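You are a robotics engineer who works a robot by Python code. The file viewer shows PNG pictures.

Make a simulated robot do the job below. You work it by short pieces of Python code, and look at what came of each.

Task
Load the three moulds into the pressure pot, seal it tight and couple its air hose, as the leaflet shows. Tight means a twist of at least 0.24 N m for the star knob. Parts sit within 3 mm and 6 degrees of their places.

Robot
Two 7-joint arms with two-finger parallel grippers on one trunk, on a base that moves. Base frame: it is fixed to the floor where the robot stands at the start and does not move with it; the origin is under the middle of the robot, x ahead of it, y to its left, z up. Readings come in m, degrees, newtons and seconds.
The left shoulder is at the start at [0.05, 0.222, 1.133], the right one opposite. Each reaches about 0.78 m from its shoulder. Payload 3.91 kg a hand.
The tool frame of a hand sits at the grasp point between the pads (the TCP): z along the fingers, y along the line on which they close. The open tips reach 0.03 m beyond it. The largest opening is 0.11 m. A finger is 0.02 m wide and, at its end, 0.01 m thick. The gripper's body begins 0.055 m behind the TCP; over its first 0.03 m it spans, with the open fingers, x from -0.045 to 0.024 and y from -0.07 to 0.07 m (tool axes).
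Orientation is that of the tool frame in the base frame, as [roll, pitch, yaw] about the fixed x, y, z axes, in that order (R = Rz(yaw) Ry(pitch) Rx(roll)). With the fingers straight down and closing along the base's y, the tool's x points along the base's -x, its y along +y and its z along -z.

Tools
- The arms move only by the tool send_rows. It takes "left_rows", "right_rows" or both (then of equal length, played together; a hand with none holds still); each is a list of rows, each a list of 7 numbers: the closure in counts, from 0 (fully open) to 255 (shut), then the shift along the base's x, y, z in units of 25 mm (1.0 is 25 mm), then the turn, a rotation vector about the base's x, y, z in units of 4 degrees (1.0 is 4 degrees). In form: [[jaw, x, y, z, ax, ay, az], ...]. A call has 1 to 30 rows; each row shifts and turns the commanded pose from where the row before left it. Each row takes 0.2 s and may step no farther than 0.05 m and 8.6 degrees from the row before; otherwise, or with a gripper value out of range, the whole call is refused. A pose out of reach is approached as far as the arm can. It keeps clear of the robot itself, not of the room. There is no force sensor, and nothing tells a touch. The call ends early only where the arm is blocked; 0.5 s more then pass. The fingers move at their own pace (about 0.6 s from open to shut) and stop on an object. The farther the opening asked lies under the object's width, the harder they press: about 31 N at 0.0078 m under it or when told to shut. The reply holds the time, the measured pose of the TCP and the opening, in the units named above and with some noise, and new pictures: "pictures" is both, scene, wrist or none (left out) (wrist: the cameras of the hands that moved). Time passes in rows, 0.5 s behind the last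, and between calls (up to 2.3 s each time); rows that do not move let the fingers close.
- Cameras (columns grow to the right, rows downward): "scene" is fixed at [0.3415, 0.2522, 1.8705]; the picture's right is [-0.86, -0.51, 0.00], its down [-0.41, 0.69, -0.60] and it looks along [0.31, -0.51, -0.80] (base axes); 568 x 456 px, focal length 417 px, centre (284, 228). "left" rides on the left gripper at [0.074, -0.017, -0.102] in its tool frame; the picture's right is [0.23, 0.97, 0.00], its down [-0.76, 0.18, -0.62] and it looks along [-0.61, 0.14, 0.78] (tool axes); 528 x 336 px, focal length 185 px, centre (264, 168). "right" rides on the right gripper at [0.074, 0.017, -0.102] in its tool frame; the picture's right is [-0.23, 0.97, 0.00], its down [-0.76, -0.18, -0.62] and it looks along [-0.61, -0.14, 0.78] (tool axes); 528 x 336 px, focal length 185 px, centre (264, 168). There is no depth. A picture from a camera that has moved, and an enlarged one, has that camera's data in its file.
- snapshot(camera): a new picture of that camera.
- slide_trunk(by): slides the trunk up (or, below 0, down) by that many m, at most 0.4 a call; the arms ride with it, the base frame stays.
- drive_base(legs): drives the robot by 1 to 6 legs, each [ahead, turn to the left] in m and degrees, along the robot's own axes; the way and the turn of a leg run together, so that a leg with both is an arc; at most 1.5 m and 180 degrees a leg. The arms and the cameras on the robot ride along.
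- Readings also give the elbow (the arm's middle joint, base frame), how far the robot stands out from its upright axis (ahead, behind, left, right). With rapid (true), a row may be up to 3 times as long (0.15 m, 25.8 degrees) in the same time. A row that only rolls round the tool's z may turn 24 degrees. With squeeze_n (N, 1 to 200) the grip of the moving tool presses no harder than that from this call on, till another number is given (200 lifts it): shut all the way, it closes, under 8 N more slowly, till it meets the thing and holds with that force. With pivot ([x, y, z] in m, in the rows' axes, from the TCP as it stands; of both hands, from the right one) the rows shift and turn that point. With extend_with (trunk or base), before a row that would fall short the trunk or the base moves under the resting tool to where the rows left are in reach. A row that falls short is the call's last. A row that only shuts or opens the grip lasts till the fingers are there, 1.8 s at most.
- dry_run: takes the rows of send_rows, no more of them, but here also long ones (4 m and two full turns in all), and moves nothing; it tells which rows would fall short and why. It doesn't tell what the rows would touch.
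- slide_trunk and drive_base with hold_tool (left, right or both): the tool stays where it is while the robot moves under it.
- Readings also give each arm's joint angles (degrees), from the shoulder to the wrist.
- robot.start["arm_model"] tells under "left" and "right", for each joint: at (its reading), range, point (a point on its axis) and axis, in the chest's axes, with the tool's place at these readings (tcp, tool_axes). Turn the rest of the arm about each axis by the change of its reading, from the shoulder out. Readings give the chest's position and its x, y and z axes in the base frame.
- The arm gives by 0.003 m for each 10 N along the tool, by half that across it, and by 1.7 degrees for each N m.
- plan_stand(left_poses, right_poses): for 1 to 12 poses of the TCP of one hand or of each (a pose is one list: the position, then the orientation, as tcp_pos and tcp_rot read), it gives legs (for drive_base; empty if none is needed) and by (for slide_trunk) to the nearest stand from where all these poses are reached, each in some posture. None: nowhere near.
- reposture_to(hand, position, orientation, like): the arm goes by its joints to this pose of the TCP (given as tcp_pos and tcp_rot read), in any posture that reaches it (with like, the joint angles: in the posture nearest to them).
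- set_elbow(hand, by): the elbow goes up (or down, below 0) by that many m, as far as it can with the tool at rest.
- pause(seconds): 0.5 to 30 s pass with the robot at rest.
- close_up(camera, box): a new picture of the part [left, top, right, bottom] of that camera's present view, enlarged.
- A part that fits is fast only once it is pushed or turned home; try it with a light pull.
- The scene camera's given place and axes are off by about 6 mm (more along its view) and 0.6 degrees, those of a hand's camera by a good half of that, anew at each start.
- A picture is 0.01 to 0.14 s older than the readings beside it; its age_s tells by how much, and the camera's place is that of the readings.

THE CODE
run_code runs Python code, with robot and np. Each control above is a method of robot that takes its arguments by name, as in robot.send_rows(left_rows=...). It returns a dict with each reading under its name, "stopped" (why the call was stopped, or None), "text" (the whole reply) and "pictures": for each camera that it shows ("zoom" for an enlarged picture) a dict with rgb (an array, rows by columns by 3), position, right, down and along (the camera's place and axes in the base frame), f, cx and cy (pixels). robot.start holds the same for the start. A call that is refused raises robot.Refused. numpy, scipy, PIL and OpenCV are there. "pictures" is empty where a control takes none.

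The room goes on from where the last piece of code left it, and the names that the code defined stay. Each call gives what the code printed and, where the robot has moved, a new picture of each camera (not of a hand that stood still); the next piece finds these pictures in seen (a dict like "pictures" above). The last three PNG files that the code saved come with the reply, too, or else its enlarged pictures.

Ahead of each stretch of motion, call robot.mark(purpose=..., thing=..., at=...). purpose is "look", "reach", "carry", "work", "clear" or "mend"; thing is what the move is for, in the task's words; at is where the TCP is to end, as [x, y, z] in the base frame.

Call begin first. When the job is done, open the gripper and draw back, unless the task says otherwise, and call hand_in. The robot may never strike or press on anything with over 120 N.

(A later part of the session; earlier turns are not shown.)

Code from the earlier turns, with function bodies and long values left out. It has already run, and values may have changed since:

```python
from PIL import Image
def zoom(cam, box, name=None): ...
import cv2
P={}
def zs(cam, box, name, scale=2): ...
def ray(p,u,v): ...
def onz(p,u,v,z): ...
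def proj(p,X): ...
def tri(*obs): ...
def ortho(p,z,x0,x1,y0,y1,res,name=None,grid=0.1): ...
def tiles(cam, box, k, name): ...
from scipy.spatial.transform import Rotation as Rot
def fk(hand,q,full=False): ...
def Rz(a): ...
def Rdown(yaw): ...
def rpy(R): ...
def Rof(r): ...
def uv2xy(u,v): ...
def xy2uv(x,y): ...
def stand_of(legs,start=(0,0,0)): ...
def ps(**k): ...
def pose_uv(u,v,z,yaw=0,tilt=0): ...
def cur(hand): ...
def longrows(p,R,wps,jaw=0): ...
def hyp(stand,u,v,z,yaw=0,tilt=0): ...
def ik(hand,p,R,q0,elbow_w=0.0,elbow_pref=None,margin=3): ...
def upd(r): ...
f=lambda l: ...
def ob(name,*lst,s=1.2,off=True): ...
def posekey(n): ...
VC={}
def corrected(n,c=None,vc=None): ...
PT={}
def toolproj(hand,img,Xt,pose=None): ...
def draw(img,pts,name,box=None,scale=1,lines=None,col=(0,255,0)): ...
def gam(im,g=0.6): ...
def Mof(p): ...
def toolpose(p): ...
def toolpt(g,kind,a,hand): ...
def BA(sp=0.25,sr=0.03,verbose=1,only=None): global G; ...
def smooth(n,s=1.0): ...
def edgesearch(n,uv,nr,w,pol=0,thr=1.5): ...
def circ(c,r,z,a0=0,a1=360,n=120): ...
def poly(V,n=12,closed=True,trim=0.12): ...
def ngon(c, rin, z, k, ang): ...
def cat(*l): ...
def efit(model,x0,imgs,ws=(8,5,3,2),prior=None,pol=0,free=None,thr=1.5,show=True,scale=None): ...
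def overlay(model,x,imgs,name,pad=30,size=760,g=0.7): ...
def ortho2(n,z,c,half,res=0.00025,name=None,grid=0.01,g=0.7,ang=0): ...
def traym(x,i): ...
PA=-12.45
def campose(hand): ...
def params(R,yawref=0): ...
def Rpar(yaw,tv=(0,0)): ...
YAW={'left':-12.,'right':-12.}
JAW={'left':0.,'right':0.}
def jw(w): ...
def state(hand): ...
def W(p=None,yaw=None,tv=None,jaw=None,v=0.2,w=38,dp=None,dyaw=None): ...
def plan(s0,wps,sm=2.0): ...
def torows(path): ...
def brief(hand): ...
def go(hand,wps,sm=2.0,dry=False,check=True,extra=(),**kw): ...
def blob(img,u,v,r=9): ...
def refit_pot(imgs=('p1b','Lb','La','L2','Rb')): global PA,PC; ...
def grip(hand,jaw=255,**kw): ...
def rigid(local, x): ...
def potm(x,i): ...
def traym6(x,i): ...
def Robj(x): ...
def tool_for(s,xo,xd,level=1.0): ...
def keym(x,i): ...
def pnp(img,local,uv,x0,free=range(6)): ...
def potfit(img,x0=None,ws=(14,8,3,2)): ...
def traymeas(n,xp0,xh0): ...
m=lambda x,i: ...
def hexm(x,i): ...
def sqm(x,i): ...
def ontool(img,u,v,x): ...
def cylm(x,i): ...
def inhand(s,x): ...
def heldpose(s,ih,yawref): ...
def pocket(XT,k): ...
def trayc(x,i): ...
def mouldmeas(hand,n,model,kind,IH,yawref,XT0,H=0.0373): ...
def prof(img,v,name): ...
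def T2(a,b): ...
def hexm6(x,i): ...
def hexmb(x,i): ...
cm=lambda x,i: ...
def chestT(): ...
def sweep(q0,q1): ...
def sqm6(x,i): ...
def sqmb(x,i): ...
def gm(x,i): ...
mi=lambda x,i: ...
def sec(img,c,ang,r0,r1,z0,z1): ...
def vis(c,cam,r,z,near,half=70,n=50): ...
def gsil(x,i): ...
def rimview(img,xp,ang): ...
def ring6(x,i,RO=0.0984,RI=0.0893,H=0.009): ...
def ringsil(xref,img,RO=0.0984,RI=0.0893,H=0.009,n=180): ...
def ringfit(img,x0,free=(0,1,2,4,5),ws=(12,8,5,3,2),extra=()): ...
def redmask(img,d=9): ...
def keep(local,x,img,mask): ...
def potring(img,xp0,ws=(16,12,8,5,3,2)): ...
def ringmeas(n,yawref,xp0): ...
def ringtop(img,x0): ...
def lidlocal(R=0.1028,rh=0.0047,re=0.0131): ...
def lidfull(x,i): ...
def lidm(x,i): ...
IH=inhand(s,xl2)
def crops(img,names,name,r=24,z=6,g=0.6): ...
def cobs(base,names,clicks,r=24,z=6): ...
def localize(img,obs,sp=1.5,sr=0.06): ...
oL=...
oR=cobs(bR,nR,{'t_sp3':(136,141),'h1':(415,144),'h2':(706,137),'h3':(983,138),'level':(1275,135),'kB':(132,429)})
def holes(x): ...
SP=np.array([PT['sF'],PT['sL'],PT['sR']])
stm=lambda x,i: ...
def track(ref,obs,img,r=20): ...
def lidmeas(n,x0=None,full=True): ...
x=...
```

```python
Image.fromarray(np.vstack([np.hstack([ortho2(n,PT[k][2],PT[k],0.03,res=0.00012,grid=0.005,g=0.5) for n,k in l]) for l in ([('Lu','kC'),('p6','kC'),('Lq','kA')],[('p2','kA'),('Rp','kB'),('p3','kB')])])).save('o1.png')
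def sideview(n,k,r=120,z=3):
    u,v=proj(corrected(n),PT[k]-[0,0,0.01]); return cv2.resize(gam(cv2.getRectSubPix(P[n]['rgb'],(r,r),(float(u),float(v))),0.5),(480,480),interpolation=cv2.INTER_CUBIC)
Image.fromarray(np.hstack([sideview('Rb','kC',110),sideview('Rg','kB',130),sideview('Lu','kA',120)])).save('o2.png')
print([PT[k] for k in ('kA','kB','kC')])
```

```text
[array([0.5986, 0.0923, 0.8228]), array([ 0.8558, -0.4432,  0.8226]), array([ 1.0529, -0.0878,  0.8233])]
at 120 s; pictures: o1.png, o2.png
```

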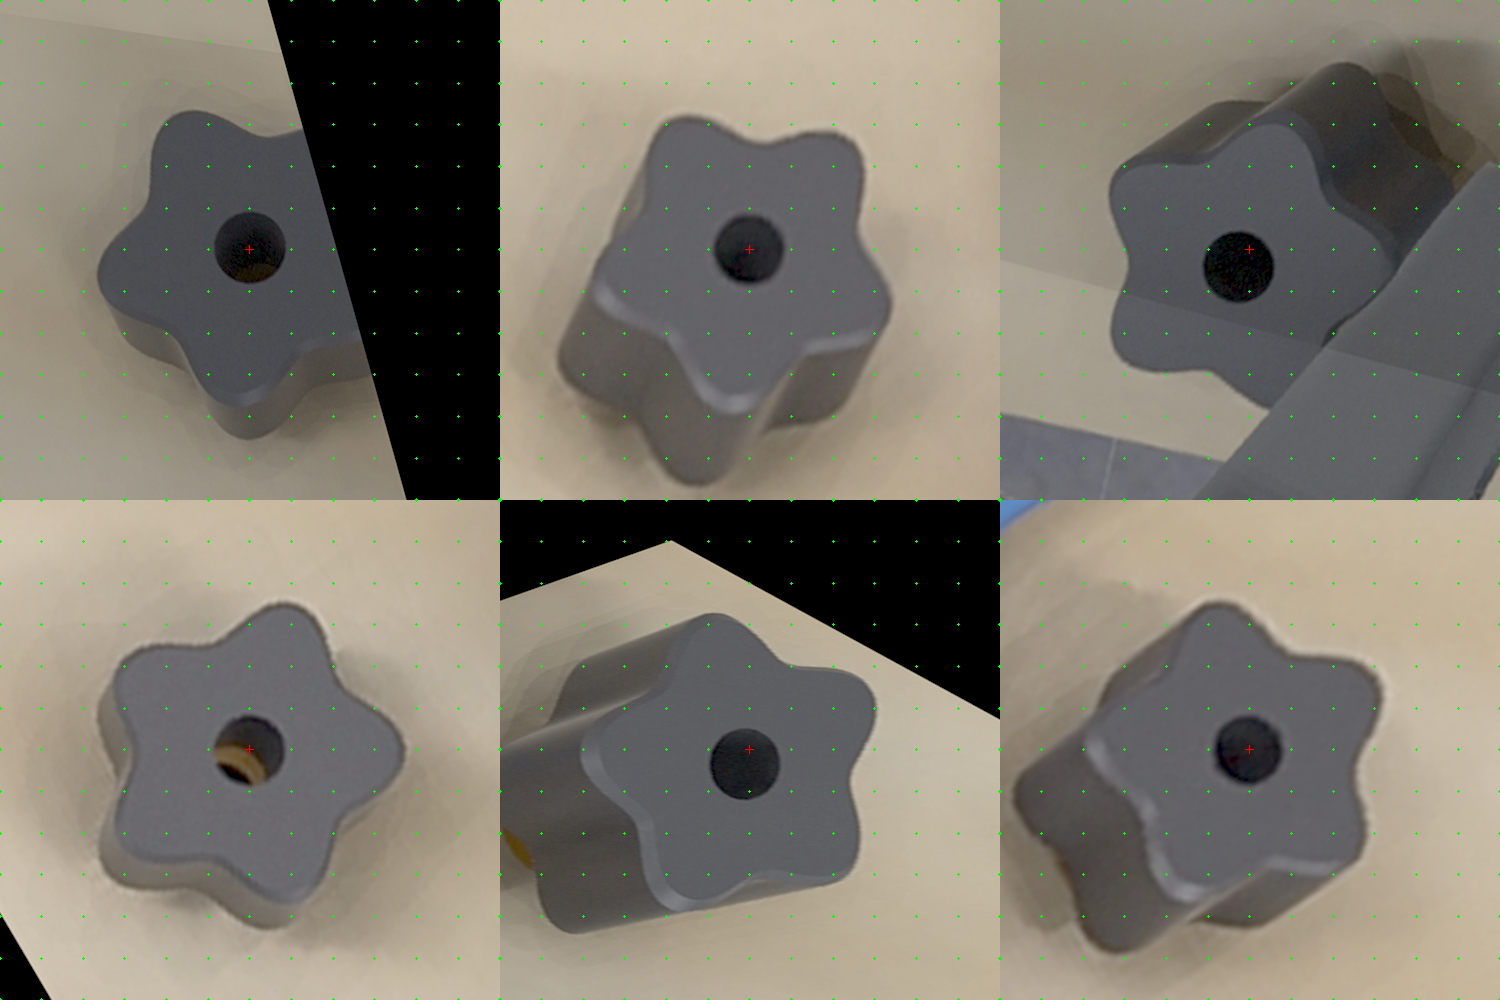

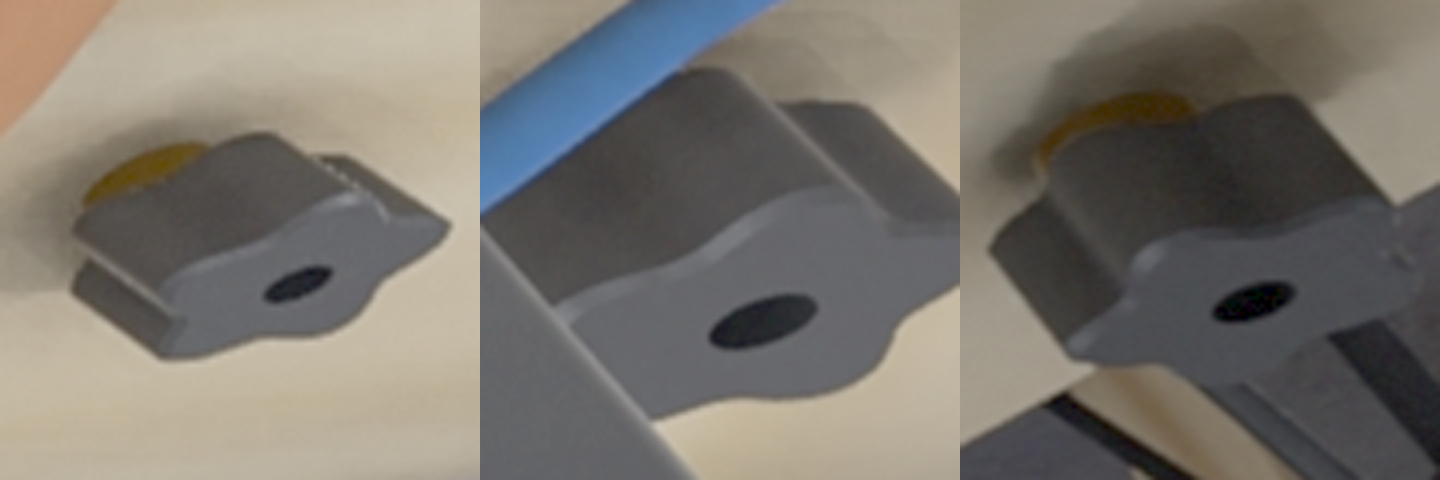

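```python
def star(r0=0.0162,r1=0.0028,r2=0.0,z=0,n=100):
    a=np.linspace(0,2*np.pi,n,endpoint=False); r=r0+r1*np.cos(5*a)+r2*np.cos(10*a); dr=-5*r1*np.sin(5*a)-10*r2*np.sin(10*a)
    X=np.stack([r*np.cos(a),r*np.sin(a),np.full(n,z)],1); T=np.stack([dr*np.cos(a)-r*np.sin(a),dr*np.sin(a)+r*np.cos(a),0*a],1)
    return X,T/np.linalg.norm(T,axis=1)[:,None]
def farside(L,x,img,thr=0.0):
    X,T=rigid(L,x); N=np.cross(T,[0,0,1.]); d=corrected(img)['position']-X; d/=np.linalg.norm(d,axis=1)[:,None]
    return (N*d).sum(1)<thr
KX={}
for k,a,ims in (('kC',29.5,['Lu','p6']),('kA',-16,['p2','p2b']),('kB',12.3,['p3','Rp'])):
    x0=np.array([*PT[k],a,0,0,0.0162,0.0028,0,0.0042]); M={i:farside(star(),x0,i) for i in ims}
    def km(x,i):
        S=star(*x[6:9]); return rigid(cat((S[0][M[i]],S[1][M[i]]),circ([0,0],x[9],0,n=24)),x[:6])
    for i in ims:
        x=efit(km,x0,[i],ws=(10,6,3,2),free=[0,1,3,6,7,8,9],show=False); print(k,i,x)
    KX[k]=efit(km,x0,ims[:1],ws=(10,6,3,2),free=[0,1,3],show=False)[:6]
c=corrected('Lu'); print([xy2uv(*onz(c,u*4,v*4,0.8)[:2]) for u,v in ((66,50),(73,130),(79,190))])
Image.fromarray(gam(P['Lu']['rgb'][0:900,0:900])).save('o1.png')
Image.fromarray(np.hstack([ortho2(n,0.808,PT['kB'],0.08,res=0.00025) for n in ('p3','Rd')])).save('o2.png')
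```

```text
kC Lu [ 1.0531 -0.0878  0.8233 29.9435  0.      0.      0.016   0.0024  0.
  0.0043]
kC p6 [ 1.0529 -0.0877  0.8233 28.0068  0.      0.      0.0157  0.0023  0.
  0.0041]
kA p2 [  0.5984   0.0923   0.8228 -17.3384   0.       0.       0.0162   0.0024
   0.       0.0042]
kA p2b [  0.5984   0.0923   0.8228 -17.284    0.       0.       0.0162   0.0024
   0.       0.0041]
kB p3 [ 0.8558 -0.443   0.8226 11.4004  0.      0.      0.0154  0.0025  0.0002
  0.0041]
kB Rp [ 0.8542 -0.4425  0.8226 10.9347  0.      0.      0.0152  0.0024  0.0001
  0.0043]
[array([1.1397, 0.2099]), array([1.1424, 0.3108]), array([1.1446, 0.4354])]
at 120 s; pictures: o1.png, o2.png
```

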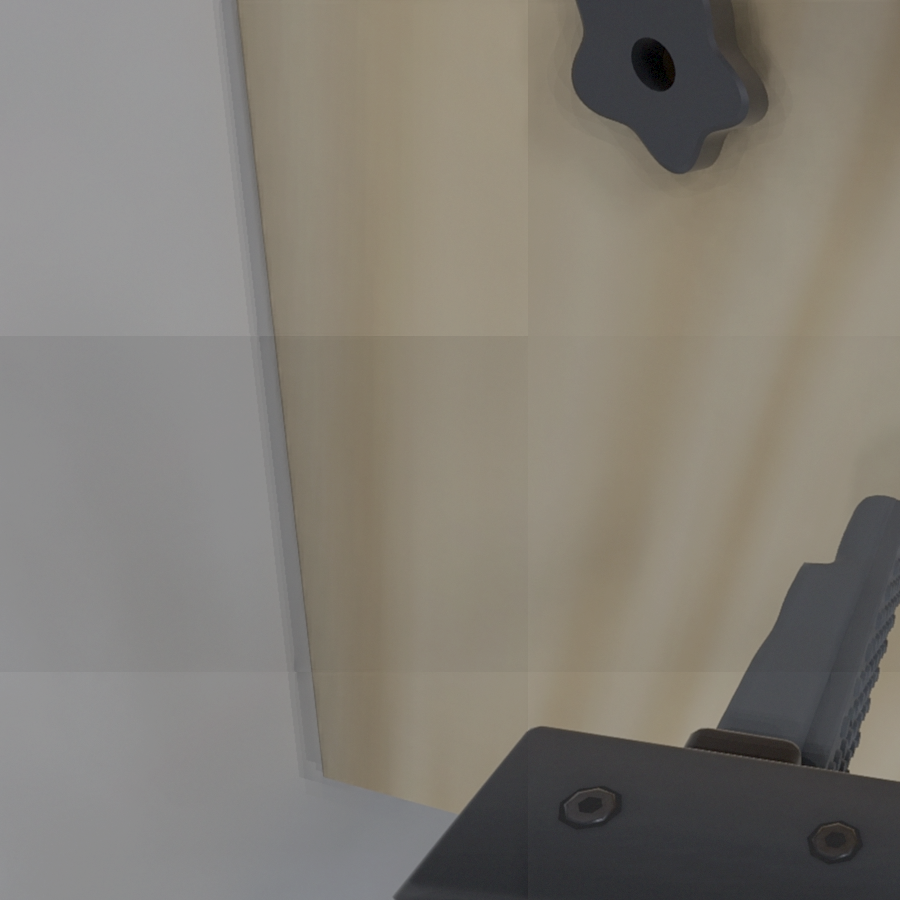

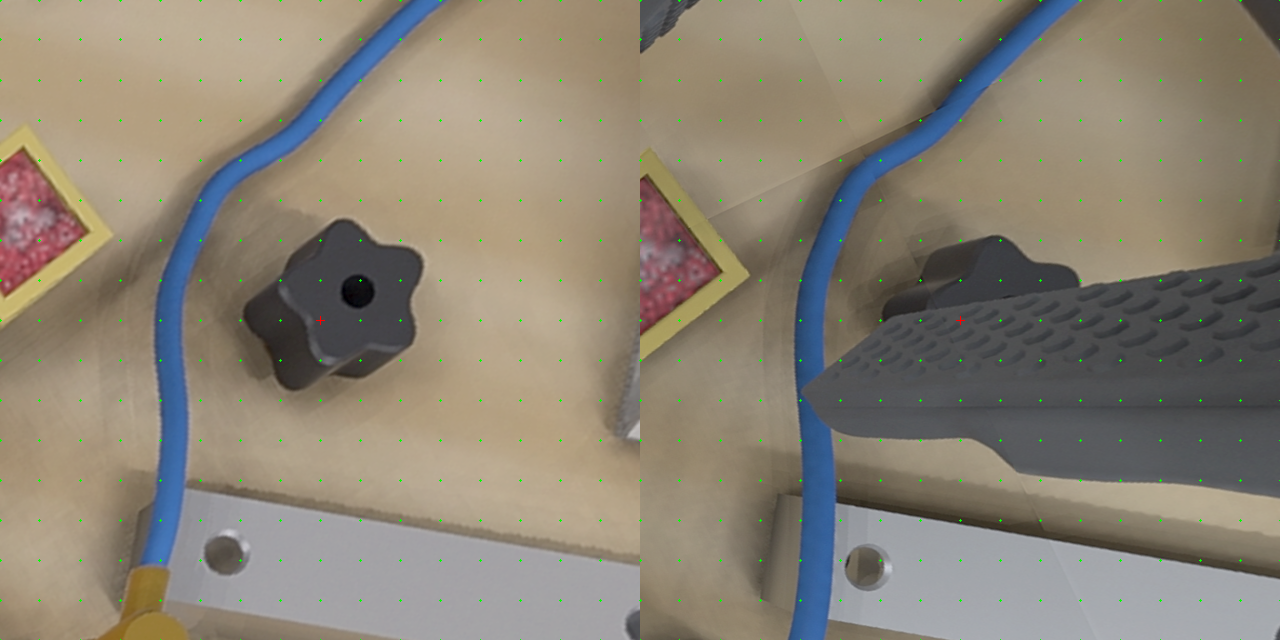

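```python
import inspect
print(YAW,JAW)
r=robot.snapshot(camera='scene')
print(r['text'])
```

```text
{'left': np.float64(169.84951546384931), 'right': np.float64(-0.5860954605666923)} {'left': 116, 'right': 255}
taken
at 120 s; pictures: none, as the robot has not moved
```

```python
import builtins
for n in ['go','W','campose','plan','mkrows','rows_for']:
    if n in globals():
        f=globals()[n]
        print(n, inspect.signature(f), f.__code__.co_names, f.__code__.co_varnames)
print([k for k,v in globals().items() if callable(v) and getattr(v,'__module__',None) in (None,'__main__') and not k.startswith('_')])
brief('left');brief('right')
im=tiles('scene',[142,171,426,399],4,'sc120')
Image.fromarray(gam(im['rgb'],0.8)).save('a.png')
print(P.keys())
```

```text
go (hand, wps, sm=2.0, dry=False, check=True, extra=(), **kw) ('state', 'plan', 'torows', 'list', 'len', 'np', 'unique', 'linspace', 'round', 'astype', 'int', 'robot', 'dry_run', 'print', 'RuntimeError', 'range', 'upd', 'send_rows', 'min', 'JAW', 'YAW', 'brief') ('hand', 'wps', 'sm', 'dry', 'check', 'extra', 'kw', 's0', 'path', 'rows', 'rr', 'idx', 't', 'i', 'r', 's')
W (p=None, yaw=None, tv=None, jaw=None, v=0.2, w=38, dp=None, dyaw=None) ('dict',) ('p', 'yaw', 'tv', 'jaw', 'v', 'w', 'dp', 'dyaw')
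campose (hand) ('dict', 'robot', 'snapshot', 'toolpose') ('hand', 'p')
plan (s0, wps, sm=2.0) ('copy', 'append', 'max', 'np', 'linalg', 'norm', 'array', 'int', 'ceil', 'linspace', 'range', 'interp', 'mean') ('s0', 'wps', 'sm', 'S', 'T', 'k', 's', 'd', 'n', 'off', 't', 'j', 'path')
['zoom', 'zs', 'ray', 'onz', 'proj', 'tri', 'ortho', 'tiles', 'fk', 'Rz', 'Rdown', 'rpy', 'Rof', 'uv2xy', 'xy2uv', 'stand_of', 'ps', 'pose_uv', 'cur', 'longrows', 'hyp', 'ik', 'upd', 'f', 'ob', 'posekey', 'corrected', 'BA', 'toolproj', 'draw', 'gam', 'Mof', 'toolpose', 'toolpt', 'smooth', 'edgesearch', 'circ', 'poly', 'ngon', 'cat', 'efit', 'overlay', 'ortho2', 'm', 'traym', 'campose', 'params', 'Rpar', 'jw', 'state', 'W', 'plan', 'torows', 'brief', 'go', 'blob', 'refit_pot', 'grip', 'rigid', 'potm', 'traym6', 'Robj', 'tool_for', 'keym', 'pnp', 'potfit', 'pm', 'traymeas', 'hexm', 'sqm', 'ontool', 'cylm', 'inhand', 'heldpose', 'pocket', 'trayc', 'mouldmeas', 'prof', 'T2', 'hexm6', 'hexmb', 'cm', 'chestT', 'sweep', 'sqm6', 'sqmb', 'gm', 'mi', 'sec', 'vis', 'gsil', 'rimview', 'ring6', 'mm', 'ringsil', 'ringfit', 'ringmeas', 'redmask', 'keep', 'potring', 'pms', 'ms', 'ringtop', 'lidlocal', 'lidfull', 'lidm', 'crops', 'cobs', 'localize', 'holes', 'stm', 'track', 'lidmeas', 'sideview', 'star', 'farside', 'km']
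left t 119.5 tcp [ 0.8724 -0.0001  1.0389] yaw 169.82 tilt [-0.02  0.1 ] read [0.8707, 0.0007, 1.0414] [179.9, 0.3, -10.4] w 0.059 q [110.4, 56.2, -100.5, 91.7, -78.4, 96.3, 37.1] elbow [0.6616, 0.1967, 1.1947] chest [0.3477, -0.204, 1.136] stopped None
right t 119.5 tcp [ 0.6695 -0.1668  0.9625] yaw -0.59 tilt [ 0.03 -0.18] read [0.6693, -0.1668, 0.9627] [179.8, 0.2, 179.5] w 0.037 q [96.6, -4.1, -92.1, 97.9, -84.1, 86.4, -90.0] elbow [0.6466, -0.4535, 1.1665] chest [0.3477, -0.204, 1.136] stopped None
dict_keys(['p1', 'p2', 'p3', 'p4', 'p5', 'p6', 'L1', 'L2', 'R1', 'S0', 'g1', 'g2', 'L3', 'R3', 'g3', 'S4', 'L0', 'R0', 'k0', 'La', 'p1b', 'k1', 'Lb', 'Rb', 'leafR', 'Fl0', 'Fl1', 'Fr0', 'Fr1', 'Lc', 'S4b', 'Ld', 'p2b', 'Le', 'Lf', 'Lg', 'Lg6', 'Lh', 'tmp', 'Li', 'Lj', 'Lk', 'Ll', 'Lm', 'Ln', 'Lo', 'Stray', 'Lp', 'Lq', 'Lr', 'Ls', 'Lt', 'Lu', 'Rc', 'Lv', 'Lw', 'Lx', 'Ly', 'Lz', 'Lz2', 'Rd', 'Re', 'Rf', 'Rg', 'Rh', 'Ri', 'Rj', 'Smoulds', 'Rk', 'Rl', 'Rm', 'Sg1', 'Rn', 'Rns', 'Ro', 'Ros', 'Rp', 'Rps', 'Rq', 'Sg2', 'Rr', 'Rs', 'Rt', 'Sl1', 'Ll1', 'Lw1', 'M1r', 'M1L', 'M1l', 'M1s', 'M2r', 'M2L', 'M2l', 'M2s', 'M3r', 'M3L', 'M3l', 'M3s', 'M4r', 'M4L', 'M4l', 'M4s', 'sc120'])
at 120 s; pictures: a.png
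```

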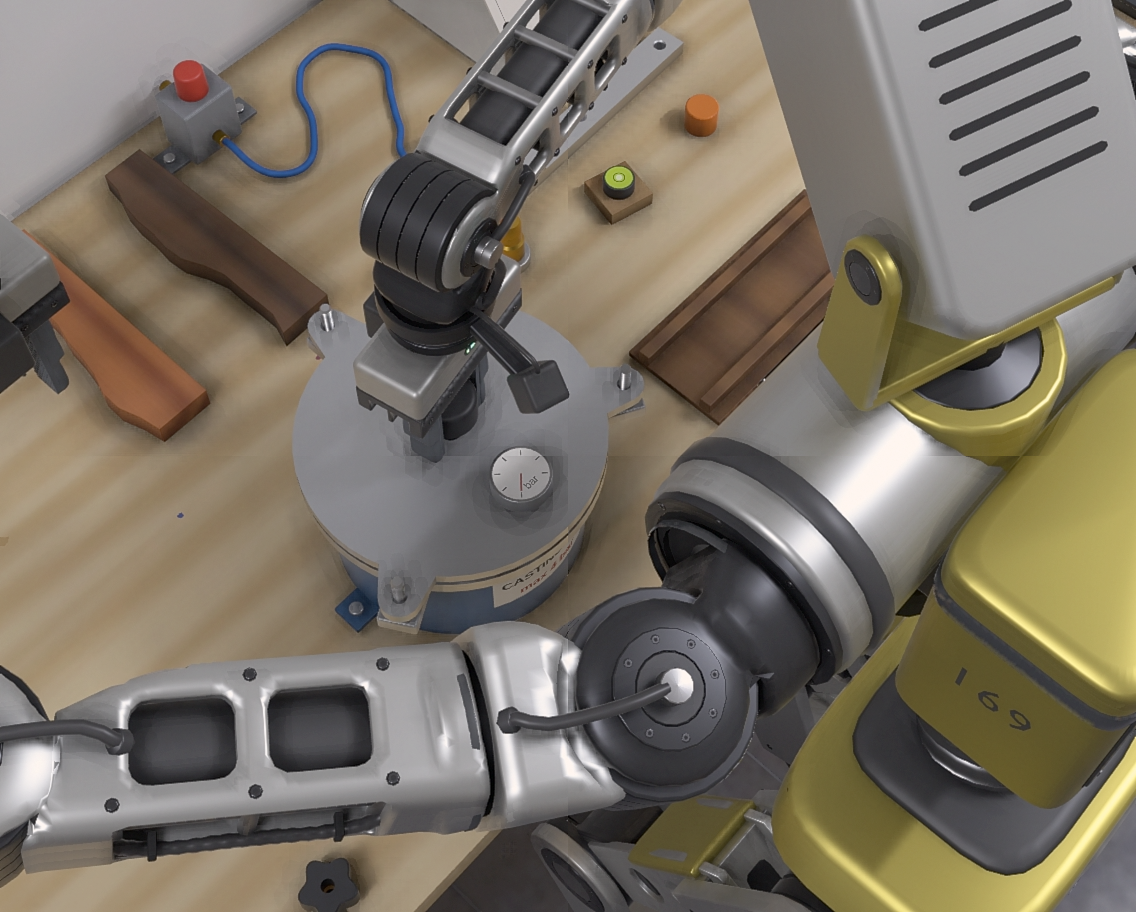

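```python
Image.fromarray(gam(P['leafR']['rgb'],0.8)).save('a.png')
im=tiles('left',[0,0,528,336],2,'L120'); Image.fromarray(gam(im['rgb'],0.8)).save('b.png')
im=tiles('right',[0,0,528,336],2,'R120'); Image.fromarray(gam(im['rgb'],0.8)).save('c.png')
print(PT)
print(KX)
```

```text
{'t_sp1': array([0.6665, 0.0744, 0.8001]), 't_sp2': array([ 0.8416, -0.0654,  0.8   ]), 't_sp3': array([0.9594, 0.0485, 0.8001]), 't_sp4': array([ 0.5003, -0.6517,  0.8001]), 't_sp5': array([ 0.8343, -0.2234,  0.8001]), 't_sp6': array([ 0.6449, -0.6422,  0.8001]), 't_sp7': array([0.6278, 0.1668, 0.8   ]), 'h1': array([ 0.795 , -0.4162,  0.8141]), 'h2': array([ 0.7772, -0.5205,  0.8143]), 'h3': array([ 0.7595, -0.6249,  0.814 ]), 'level': array([ 0.7137, -0.4717,  0.8273]), 'sF': array([ 0.786 , -0.1924,  0.9448]), 'sR': array([ 0.5896, -0.2546,  0.945 ]), 'sL': array([ 0.6341, -0.0532,  0.945 ]), 'plug': array([ 0.7107, -0.2966,  0.8657]), 'coup': array([ 0.7558, -0.3743,  0.8533]), 'lh1': array([ 0.6537, -0.6572,  0.8257]), 'lh2': array([ 0.4738, -0.7569,  0.8261]), 'kC': array([ 1.0529, -0.0878,  0.8233]), 'kB': array([ 0.8558, -0.4432,  0.8226]), 'kA': array([0.5986, 0.0923, 0.8228]), 'tq1': array([0.7226, 0.033 , 0.8111]), 'tq2': array([0.6866, 0.041 , 0.8114]), 'tq3': array([0.6945, 0.0769, 0.8123]), 'tq4': array([0.7305, 0.0688, 0.8111]), 'post': array([0.7546, 0.0689, 0.8979]), 'cyl': array([0.6013, 0.0251, 0.8371]), 'boltR': array([ 0.6484, -0.2646,  0.8074]), 'boltL': array([ 0.6915, -0.0689,  0.8079]), 'rk1': array([ 0.5453, -0.3253,  0.8038]), 'valve': array([ 0.5633, -0.7078,  0.8501]), 't_sp8': array([ 0.7033, -0.0196,  0.8001]), 'uq1': array([0.6845, 0.079 , 0.8113]), 'uq2': array([0.6477, 0.0871, 0.812 ]), 'uq3': array([0.6558, 0.1239, 0.8116]), 'uq4': array([0.6927, 0.1155, 0.8118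]), 'post2': array([0.7156, 0.1157, 0.8971]), 'wood1': array([ 0.8803, -0.1495,  0.8189]), 'wood2': array([ 0.8891, -0.1069,  0.8179]), 't_wood3': array([ 0.8885, -0.1064,  0.8001])}
{'kC': array([ 1.0531, -0.0879,  0.8233, 30.255 ,  0.    ,  0.    ]), 'kA': array([  0.5984,   0.0923,   0.8228, -17.1337,   0.    ,   0.    ]), 'kB': array([ 0.8555, -0.4422,  0.8226, 10.4155,  0.    ,  0.    ])}
at 120 s; pictures: a.png, b.png, c.png
```

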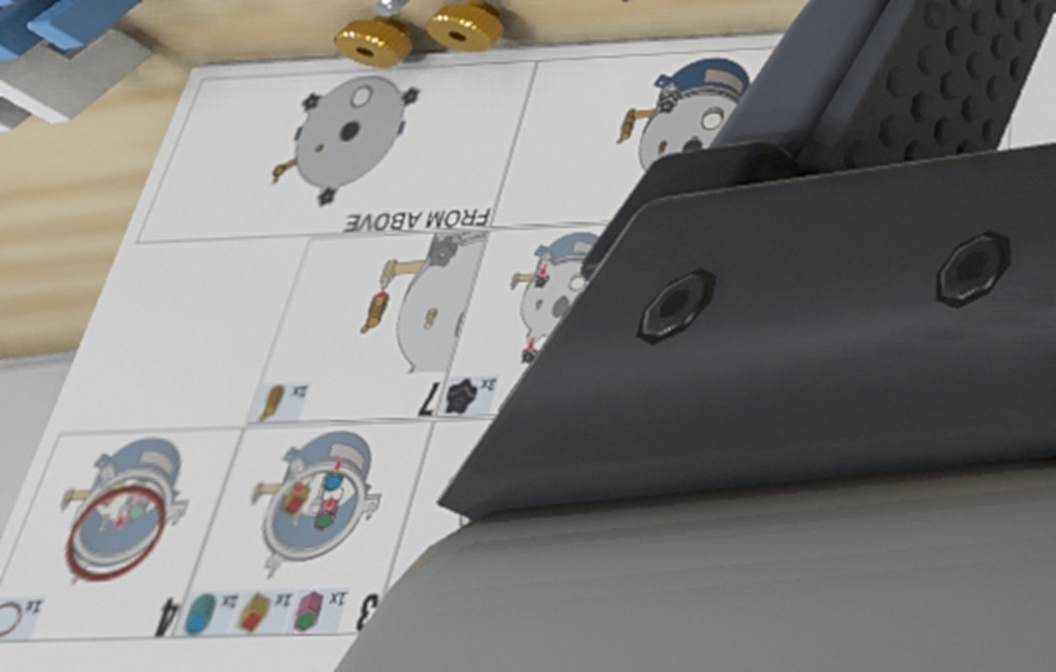

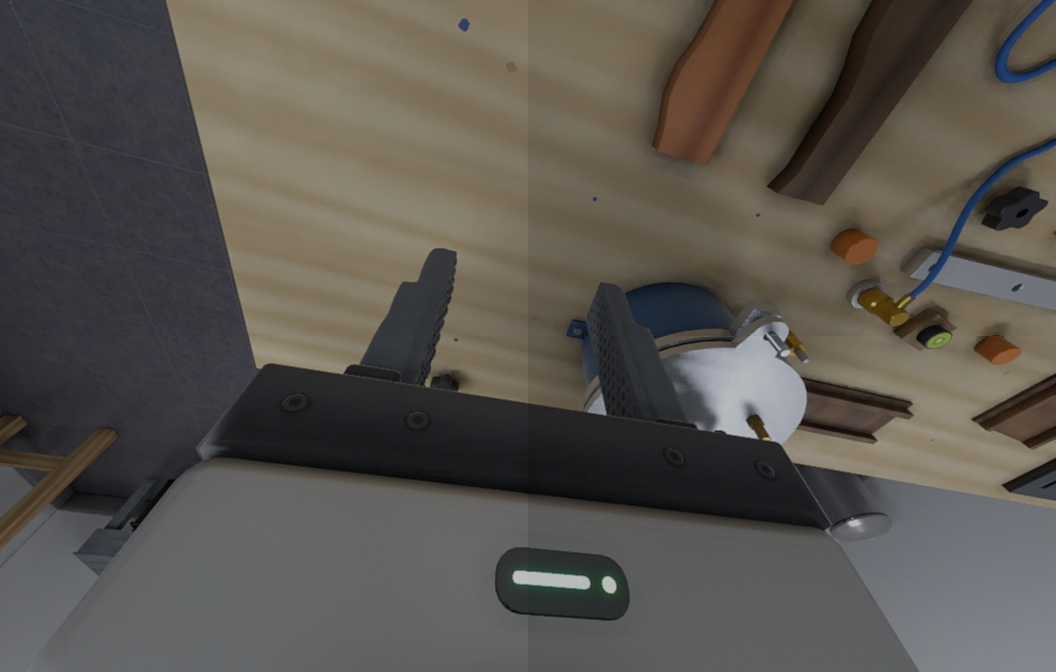

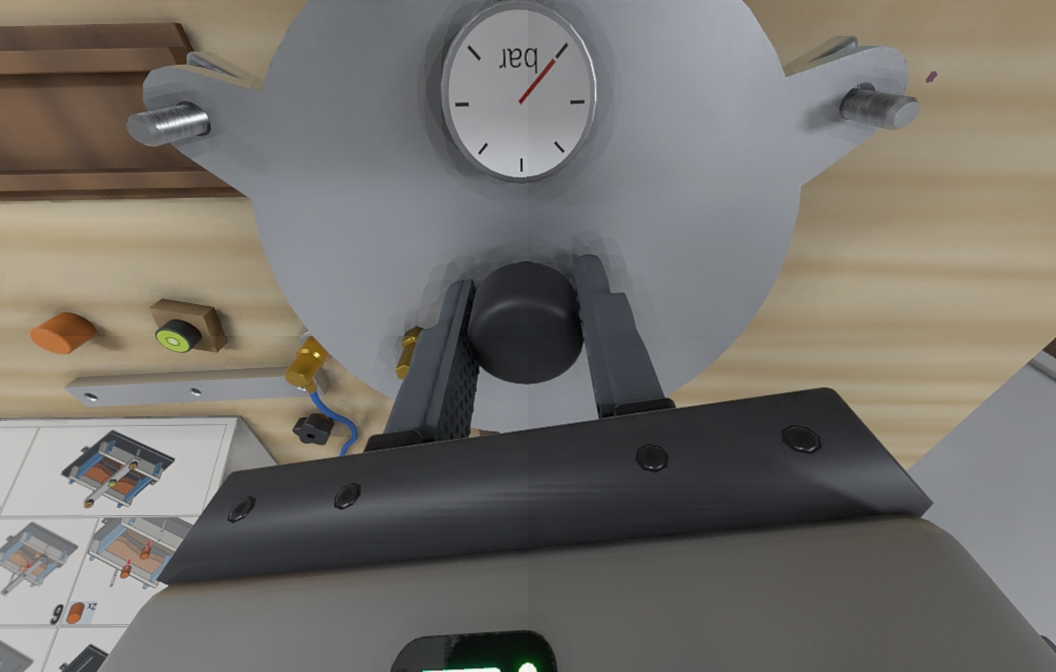

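```python
zs('left',[440,60,528,116],'LkB')
def best(Xw,names=None,top=6):
    out=[]
    for n,p in P.items():
        if 'cam' not in p or n=='tmp': continue
        c=corrected(n); d=(np.array(Xw)-c['position']); z=d@c['along']
        if z<0.02: continue
        uv=proj(c,Xw); H,Wd=p['rgb'].shape[:2]
        if 0<uv[0]<Wd and 0<uv[1]<H: out.append((round(c['f']/z/1000,2),n,round(float(np.degrees(np.arcsin(-d[2]/np.linalg.norm(d)))))))
    return sorted(out)[::-1][:top]
print(best(PT['kB'],top=20)); print(best(PT['kC'],top=20))
a=ortho2('L120',0.815,PT['kB'],0.12,0.0003)
b=ortho2('p3',0.815,PT['kB'],0.12,0.0003)
Image.fromarray(np.hstack([a,b])).save('a.png')
```

```text
[(np.float64(6.74), 'LkB', 35), (np.float64(4.17), 'Rp', 43), (np.float64(4.17), 'Ro', 43), (np.float64(4.08), 'Rn', 43), (np.float64(3.97), 'Rm', 44), (np.float64(3.75), 'Rf', 38), (np.float64(3.75), 'Re', 38), (np.float64(3.65), 'p3', 51), (np.float64(3.21), 'Fl0', 53), (np.float64(3.11), 'Ri', 23), (np.float64(3.11), 'Rd', 47), (np.float64(3.06), 'Fr1', 42), (np.float64(3.02), 'Rh', 24), (np.float64(2.96), 'Rg', 25), (np.float64(2.25), 'M4L', 35), (np.float64(2.25), 'M3L', 35), (np.float64(2.25), 'M2L', 35), (np.float64(2.25), 'M1L', 35), (np.float64(2.25), 'Lw1', 35), (np.float64(1.92), 'M4r', 31)]
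[(np.float64(4.85), 'Lu', 67), (np.float64(4.71), 'p6', 53), (np.float64(2.51), 'Fl1', 45), (np.float64(2.05), 'Ld', 33), (np.float64(2.05), 'Lc', 33), (np.float64(1.64), 'Rc', 27), (np.float64(1.64), 'M4r', 27), (np.float64(1.61), 'M3r', 28), (np.float64(1.58), 'M2r', 29), (np.float64(1.56), 'M1r', 30), (np.float64(1.54), 'Rt', 31), (np.float64(1.5), 'Rb', 26), (np.float64(1.34), 'S4b', 53), (np.float64(1.34), 'S4', 53), (np.float64(1.27), 'Lb', 45), (np.float64(1.02), 'L0', 31), (np.float64(1.01), 'R0', 23), (np.float64(0.82), 'R120', 27), (np.float64(0.71), 'L3', 31), (np.float64(0.65), 'R3', 23)]
at 120 s; pictures: LkB.png, a.png
```

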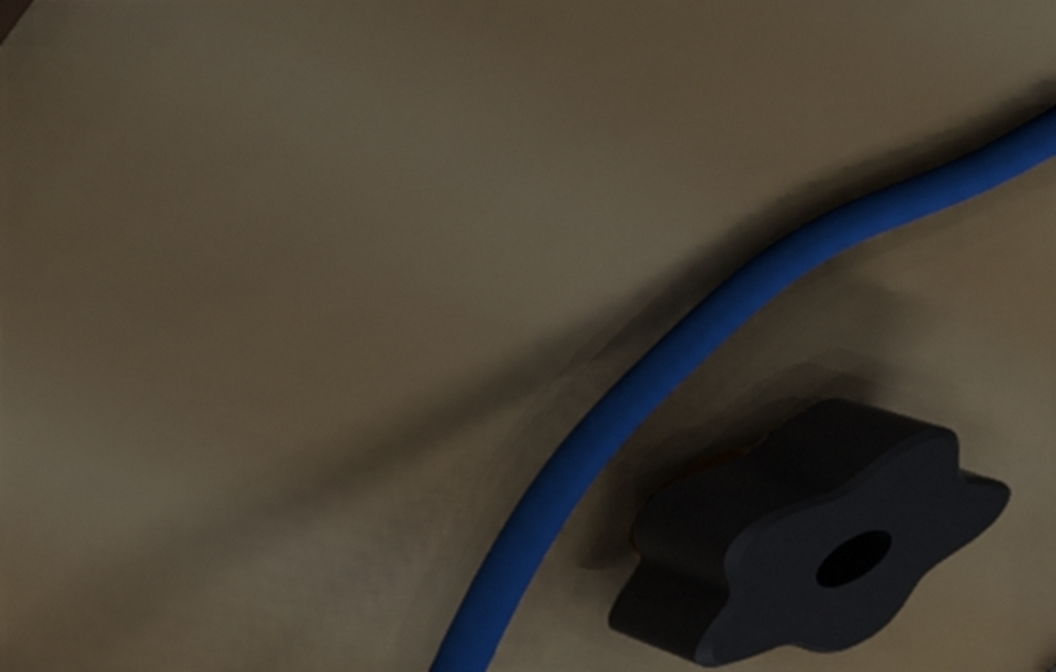

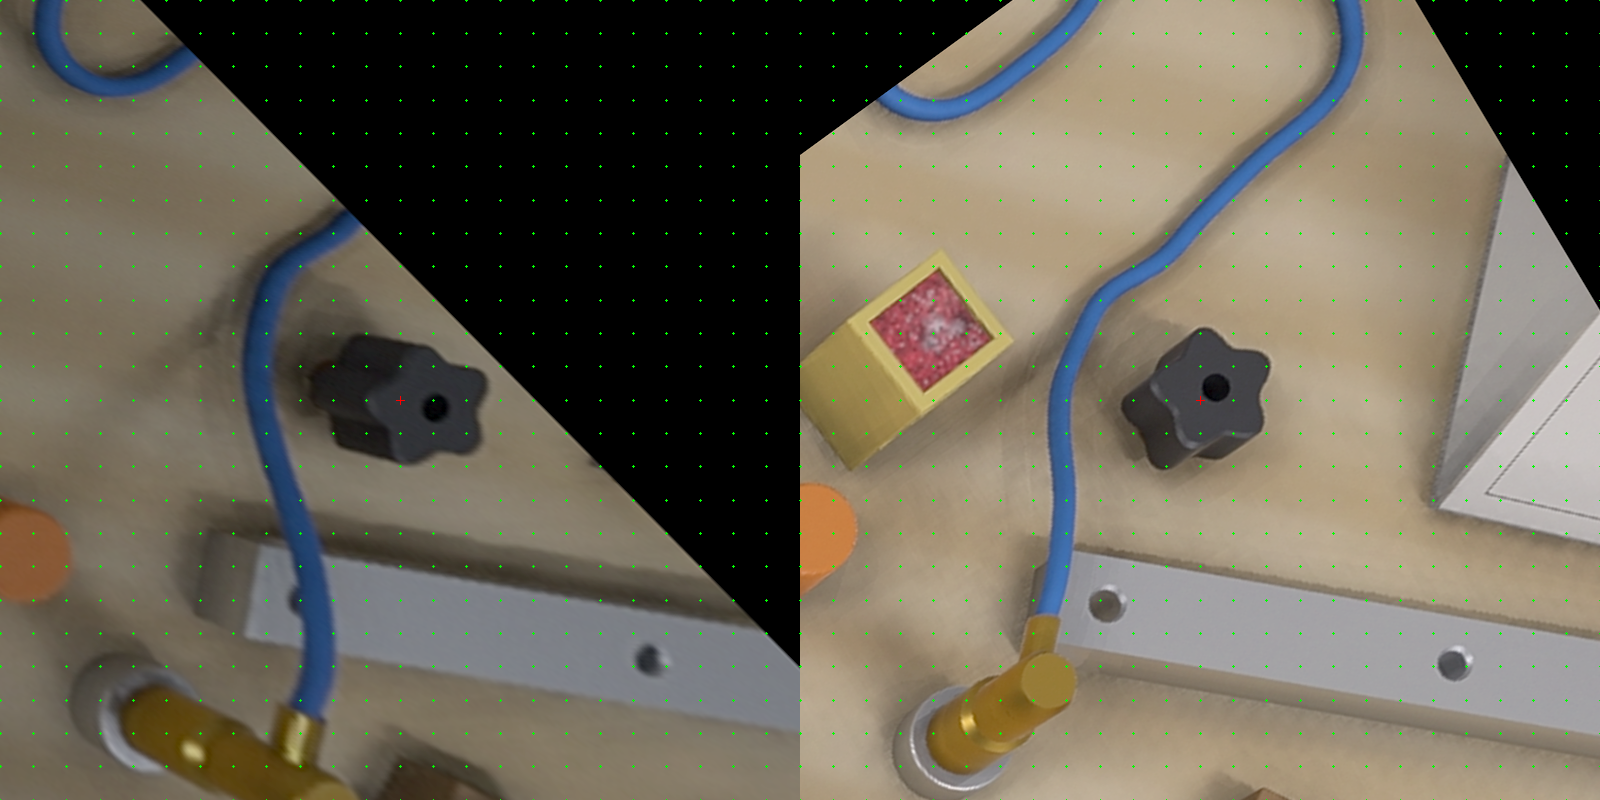

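```python
robot.mark(purpose='clear',thing='lid',at=[0.675,-0.175,1.015])
grip('right',jw(0.050),squeeze_n=200)
kB=np.array([0.8556,-0.4427,0.8226])
wps=[W(dp=[0,0,0.048],v=0.15),W([0.78,-0.33,1.01],-36,(0,0),jw(0.048)),W([kB[0],kB[1],0.93],-61,(0,0),jw(0.047)),W([kB[0],kB[1],0.866],-61,(0,0),jw(0.047),v=0.12)]
go('right',wps,dry=True)
```

```text
right t 120.1 tcp [ 0.6685 -0.166   0.9593] yaw -0.64 tilt [ 0.13 -0.19] read [0.6693, -0.1673, 0.9598] [179.8, 0.2, 179.5] w 0.05 q [96.3, -4.0, -92.5, 98.2, -84.4, 86.1, -89.9] elbow [0.6479, -0.4537, 1.1661] chest [0.3474, -0.2041, 1.1359] stopped None
DRY 16 every row is in reach
at 120 s; pictures: scene, right
```

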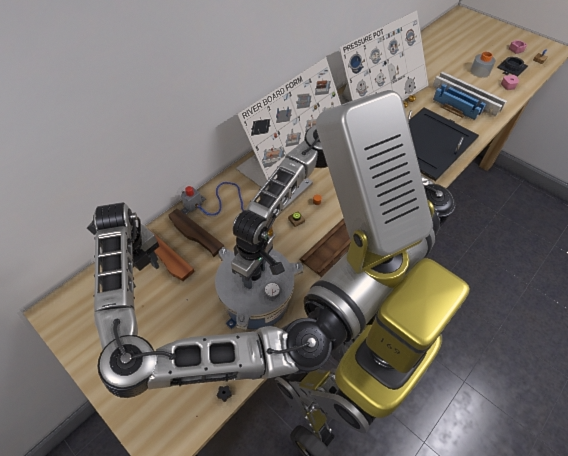

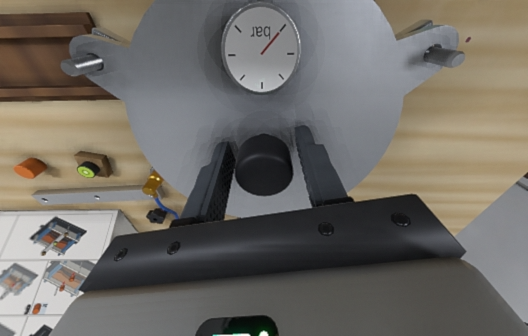

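```python
robot.mark(purpose='reach',thing='star knob',at=[kB[0],kB[1],0.836])
wps=[W(dp=[0,0,0.055],v=0.15),W([0.78,-0.33,1.012],-36,(0,0),jw(0.048)),W([kB[0],kB[1],0.93],-61,(0,0),jw(0.047)),W([kB[0],kB[1],0.866],-61,(0,0),jw(0.047),v=0.12)]
go('right',wps)
im=tiles('right',[176,84,352,252],3,'K1'); Image.fromarray(gam(im['rgb'],0.6)).save('a.png')
```

```text
right t 123.6 tcp [ 0.8562 -0.4425  0.8657] yaw -60.71 tilt [0.   0.09] read [0.8568, -0.4428, 0.8673] [-179.9, 0.0, 119.3] w 0.0467 q [85.6, 21.4, -98.4, 66.1, -89.7, 79.2, -86.6] elbow [0.6084, -0.5816, 1.1074] chest [0.3494, -0.2036, 1.1351] stopped None
  rows 16 err mm [ 0.62  0.23 -0.34] deg [0.29 0.   0.09]
at 124 s; pictures: scene, right, a.png
```

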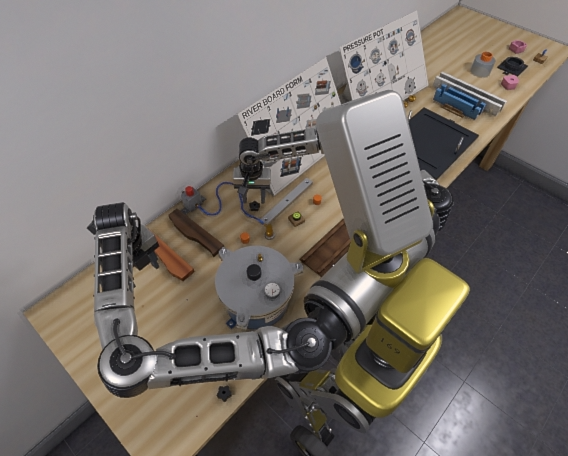

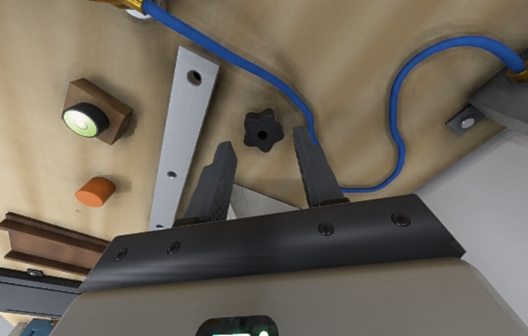

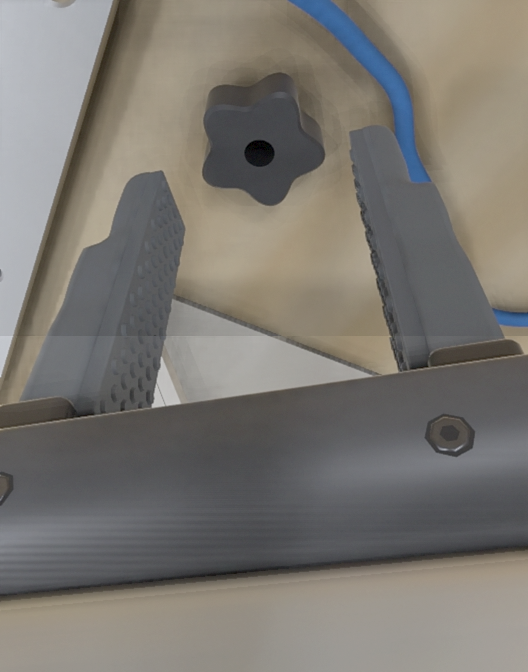

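```python
zs('right',[220,100,308,156],'K1z')
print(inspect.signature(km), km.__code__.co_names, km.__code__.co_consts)
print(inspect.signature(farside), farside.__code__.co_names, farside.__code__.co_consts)
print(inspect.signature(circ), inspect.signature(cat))
def knobm(x,i,r0=0.016,r1=0.0024):
    S=rigid(star(r0,r1),x); S=farside(S,i) if False else S
    H=rigid(circ((0,0,0),0.0042,30),x) if False else None
    return S
x=efit(km,KX['kB'],['K1z'],ws=(25,12,6,3),free=[0,1,3]); print(x)
overlay(km,x,['K1z'],'a',g=0.5)
```

```text
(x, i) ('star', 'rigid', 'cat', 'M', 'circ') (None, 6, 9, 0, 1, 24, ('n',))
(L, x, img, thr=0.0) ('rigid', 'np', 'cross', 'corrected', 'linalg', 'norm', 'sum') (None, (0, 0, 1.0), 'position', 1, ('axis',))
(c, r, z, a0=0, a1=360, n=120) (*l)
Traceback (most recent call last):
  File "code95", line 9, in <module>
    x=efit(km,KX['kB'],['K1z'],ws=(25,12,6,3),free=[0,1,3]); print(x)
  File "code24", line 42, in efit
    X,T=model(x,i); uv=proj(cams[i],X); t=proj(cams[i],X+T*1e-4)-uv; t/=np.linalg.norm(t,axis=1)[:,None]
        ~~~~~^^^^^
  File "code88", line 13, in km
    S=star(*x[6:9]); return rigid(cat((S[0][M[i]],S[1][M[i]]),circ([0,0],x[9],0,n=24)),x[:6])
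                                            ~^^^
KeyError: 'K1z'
at 124 s; pictures: K1z.png
```

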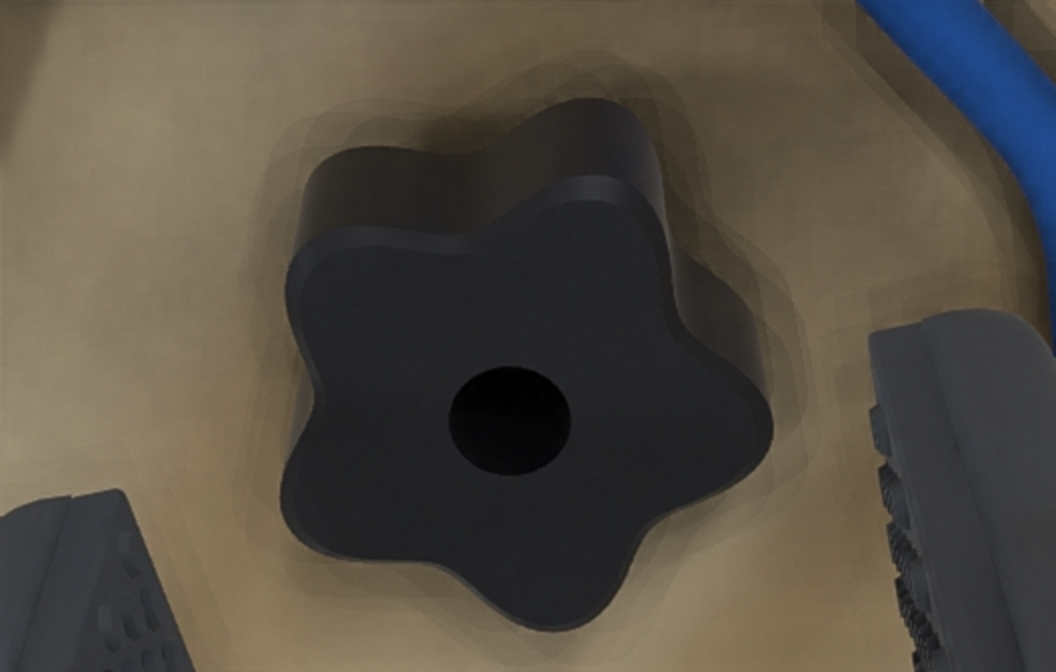

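```python
KS=np.array([0.016,0.0024,0.0,0.0042,0.014,0.0008])  # r0,r1,r2,hole,thickness,chamfer
KM={}
def kparts(x):
    s=x[6:] if len(x)>6 else KS
    return star(s[0],s[1],s[2],-s[5],150), star(s[0],s[1],s[2],-s[4]+s[5],150), circ([0,0],s[3],0,n=40)
def kmask(x,i,mask=None):
    from matplotlib.path import Path
def inside(polyuv,pts):
    pl=polyuv.astype(np.float32).reshape(-1,1,2)
    return np.array([cv2.pointPolygonTest(pl,(float(a),float(b)),True) for a,b in pts])
def kmask(x,i,keepf=None):
    c=corrected(i); top,bot,h=kparts(x)
    T=rigid(top,x[:6]); B=rigid(bot,x[:6])
    ut=proj(c,T[0]); ub=proj(c,B[0])
    R=Rot.from_rotvec([x[4],x[5],0],degrees=True).as_matrix(); up=R[:,2]
    def facing(S):
        n=np.cross(S[1],up); d=c['position']-S[0]; d/=np.linalg.norm(d,axis=1)[:,None]; return (n*d).sum(1)
    mt=facing(T)<-0.03; mb=facing(B)>0.03
    for f in np.linspace(0.15,1,6): mb&=inside(ub+(ut-ub)*f,ub)<0
    for f in np.linspace(0.15,1,6): mt&=inside(ut+(ub-ut)*f,ut)<0
    mh=np.ones(len(h[0]),bool)
    if keepf is not None:
        mt&=keepf(T[0],ut); mb&=keepf(B[0],ub)
    KM[i]=(mt,mb,mh)
def kmod(x,i):
    return rigid(cat(*[(S[0][m],S[1][m]) for S,m in zip(kparts(x),KM[i])]),x[:6])
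x=np.r_[KX['kB'],KS]
kmask(x,'K1z'); x=efit(kmod,x,['K1z'],ws=(30,15,8,4),free=[0,1,3]); print(x)
kmask(x,'K1z'); x=efit(kmod,x,['K1z'],ws=(10,6,4,3),free=[0,1,3,6,7,8,9,10,11]); print(x.round(5))
overlay(kmod,x,['K1z'],'a',g=0.5)
```

```text
K1z n 82 / 172 inl 49 med 0.87
[ 0.8551 -0.4423  0.8226 12.3663  0.      0.      0.016   0.0024  0.
  0.0042  0.014   0.0008]
   K1z n 148 / 173 inl 147 med 0.13
[ 0.8551 -0.4423  0.8226 11.0191  0.      0.      0.0163  0.0024  0.
  0.0043  0.016   0.0011]
at 124 s; pictures: a.png
```

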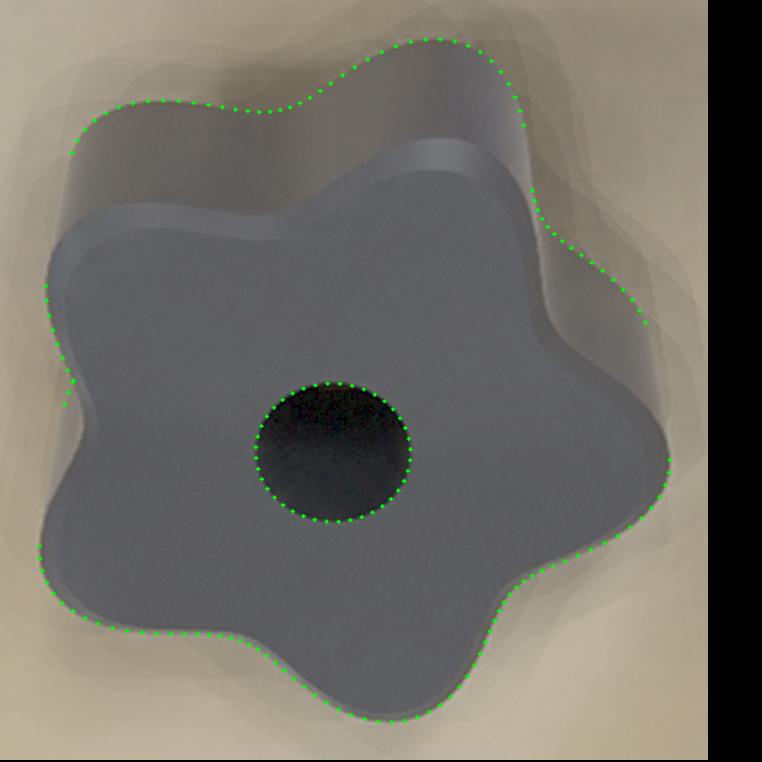

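```python
KS=x[6:].copy(); KX['kB']=x[:6].copy()
tp,Rt=toolpose('K1z'); print(tp)
d=x[:2]-tp[:2]; print(d)
go('right',[W(dp=[d[0]*0.7,d[1]*0.7,-0.0295],v=0.06)],sm=1.0)
zs('right',[220,112,308,168],'K2z')
x2=np.r_[KX['kB']]; kmask(x2,'K2z'); x2=efit(kmod,x2,['K2z'],ws=(20,10,5,3),free=[0,1,2,3]); print(x2, toolpose('K2z')[0])
overlay(kmod,x2,['K2z'],'a',g=0.5,pad=120)
```

```text
[ 0.8562 -0.4425  0.8657]
[-0.0011  0.0002]
right t 124.7 tcp [ 0.8562 -0.4427  0.8374] yaw -60.71 tilt [0.02 0.08] read [0.8558, -0.4424, 0.8389] [-180.0, -0.1, 119.3] w 0.0467 q [82.6, 20.4, -99.3, 64.1, -91.1, 76.4, -87.1] elbow [0.6091, -0.5745, 1.0954] chest [0.3494, -0.2037, 1.1351] stopped None
  rows 4 err mm [ 0.81 -0.31  1.19] deg [ 0.    0.01 -0.01]
   K2z n 40 / 169 inl 28 med 0.55
[ 0.8544 -0.4404  0.8268  7.3275  0.      0.    ] [ 0.8562 -0.4427  0.8374]
at 125 s; pictures: scene, right, K2z.png, a.png
```

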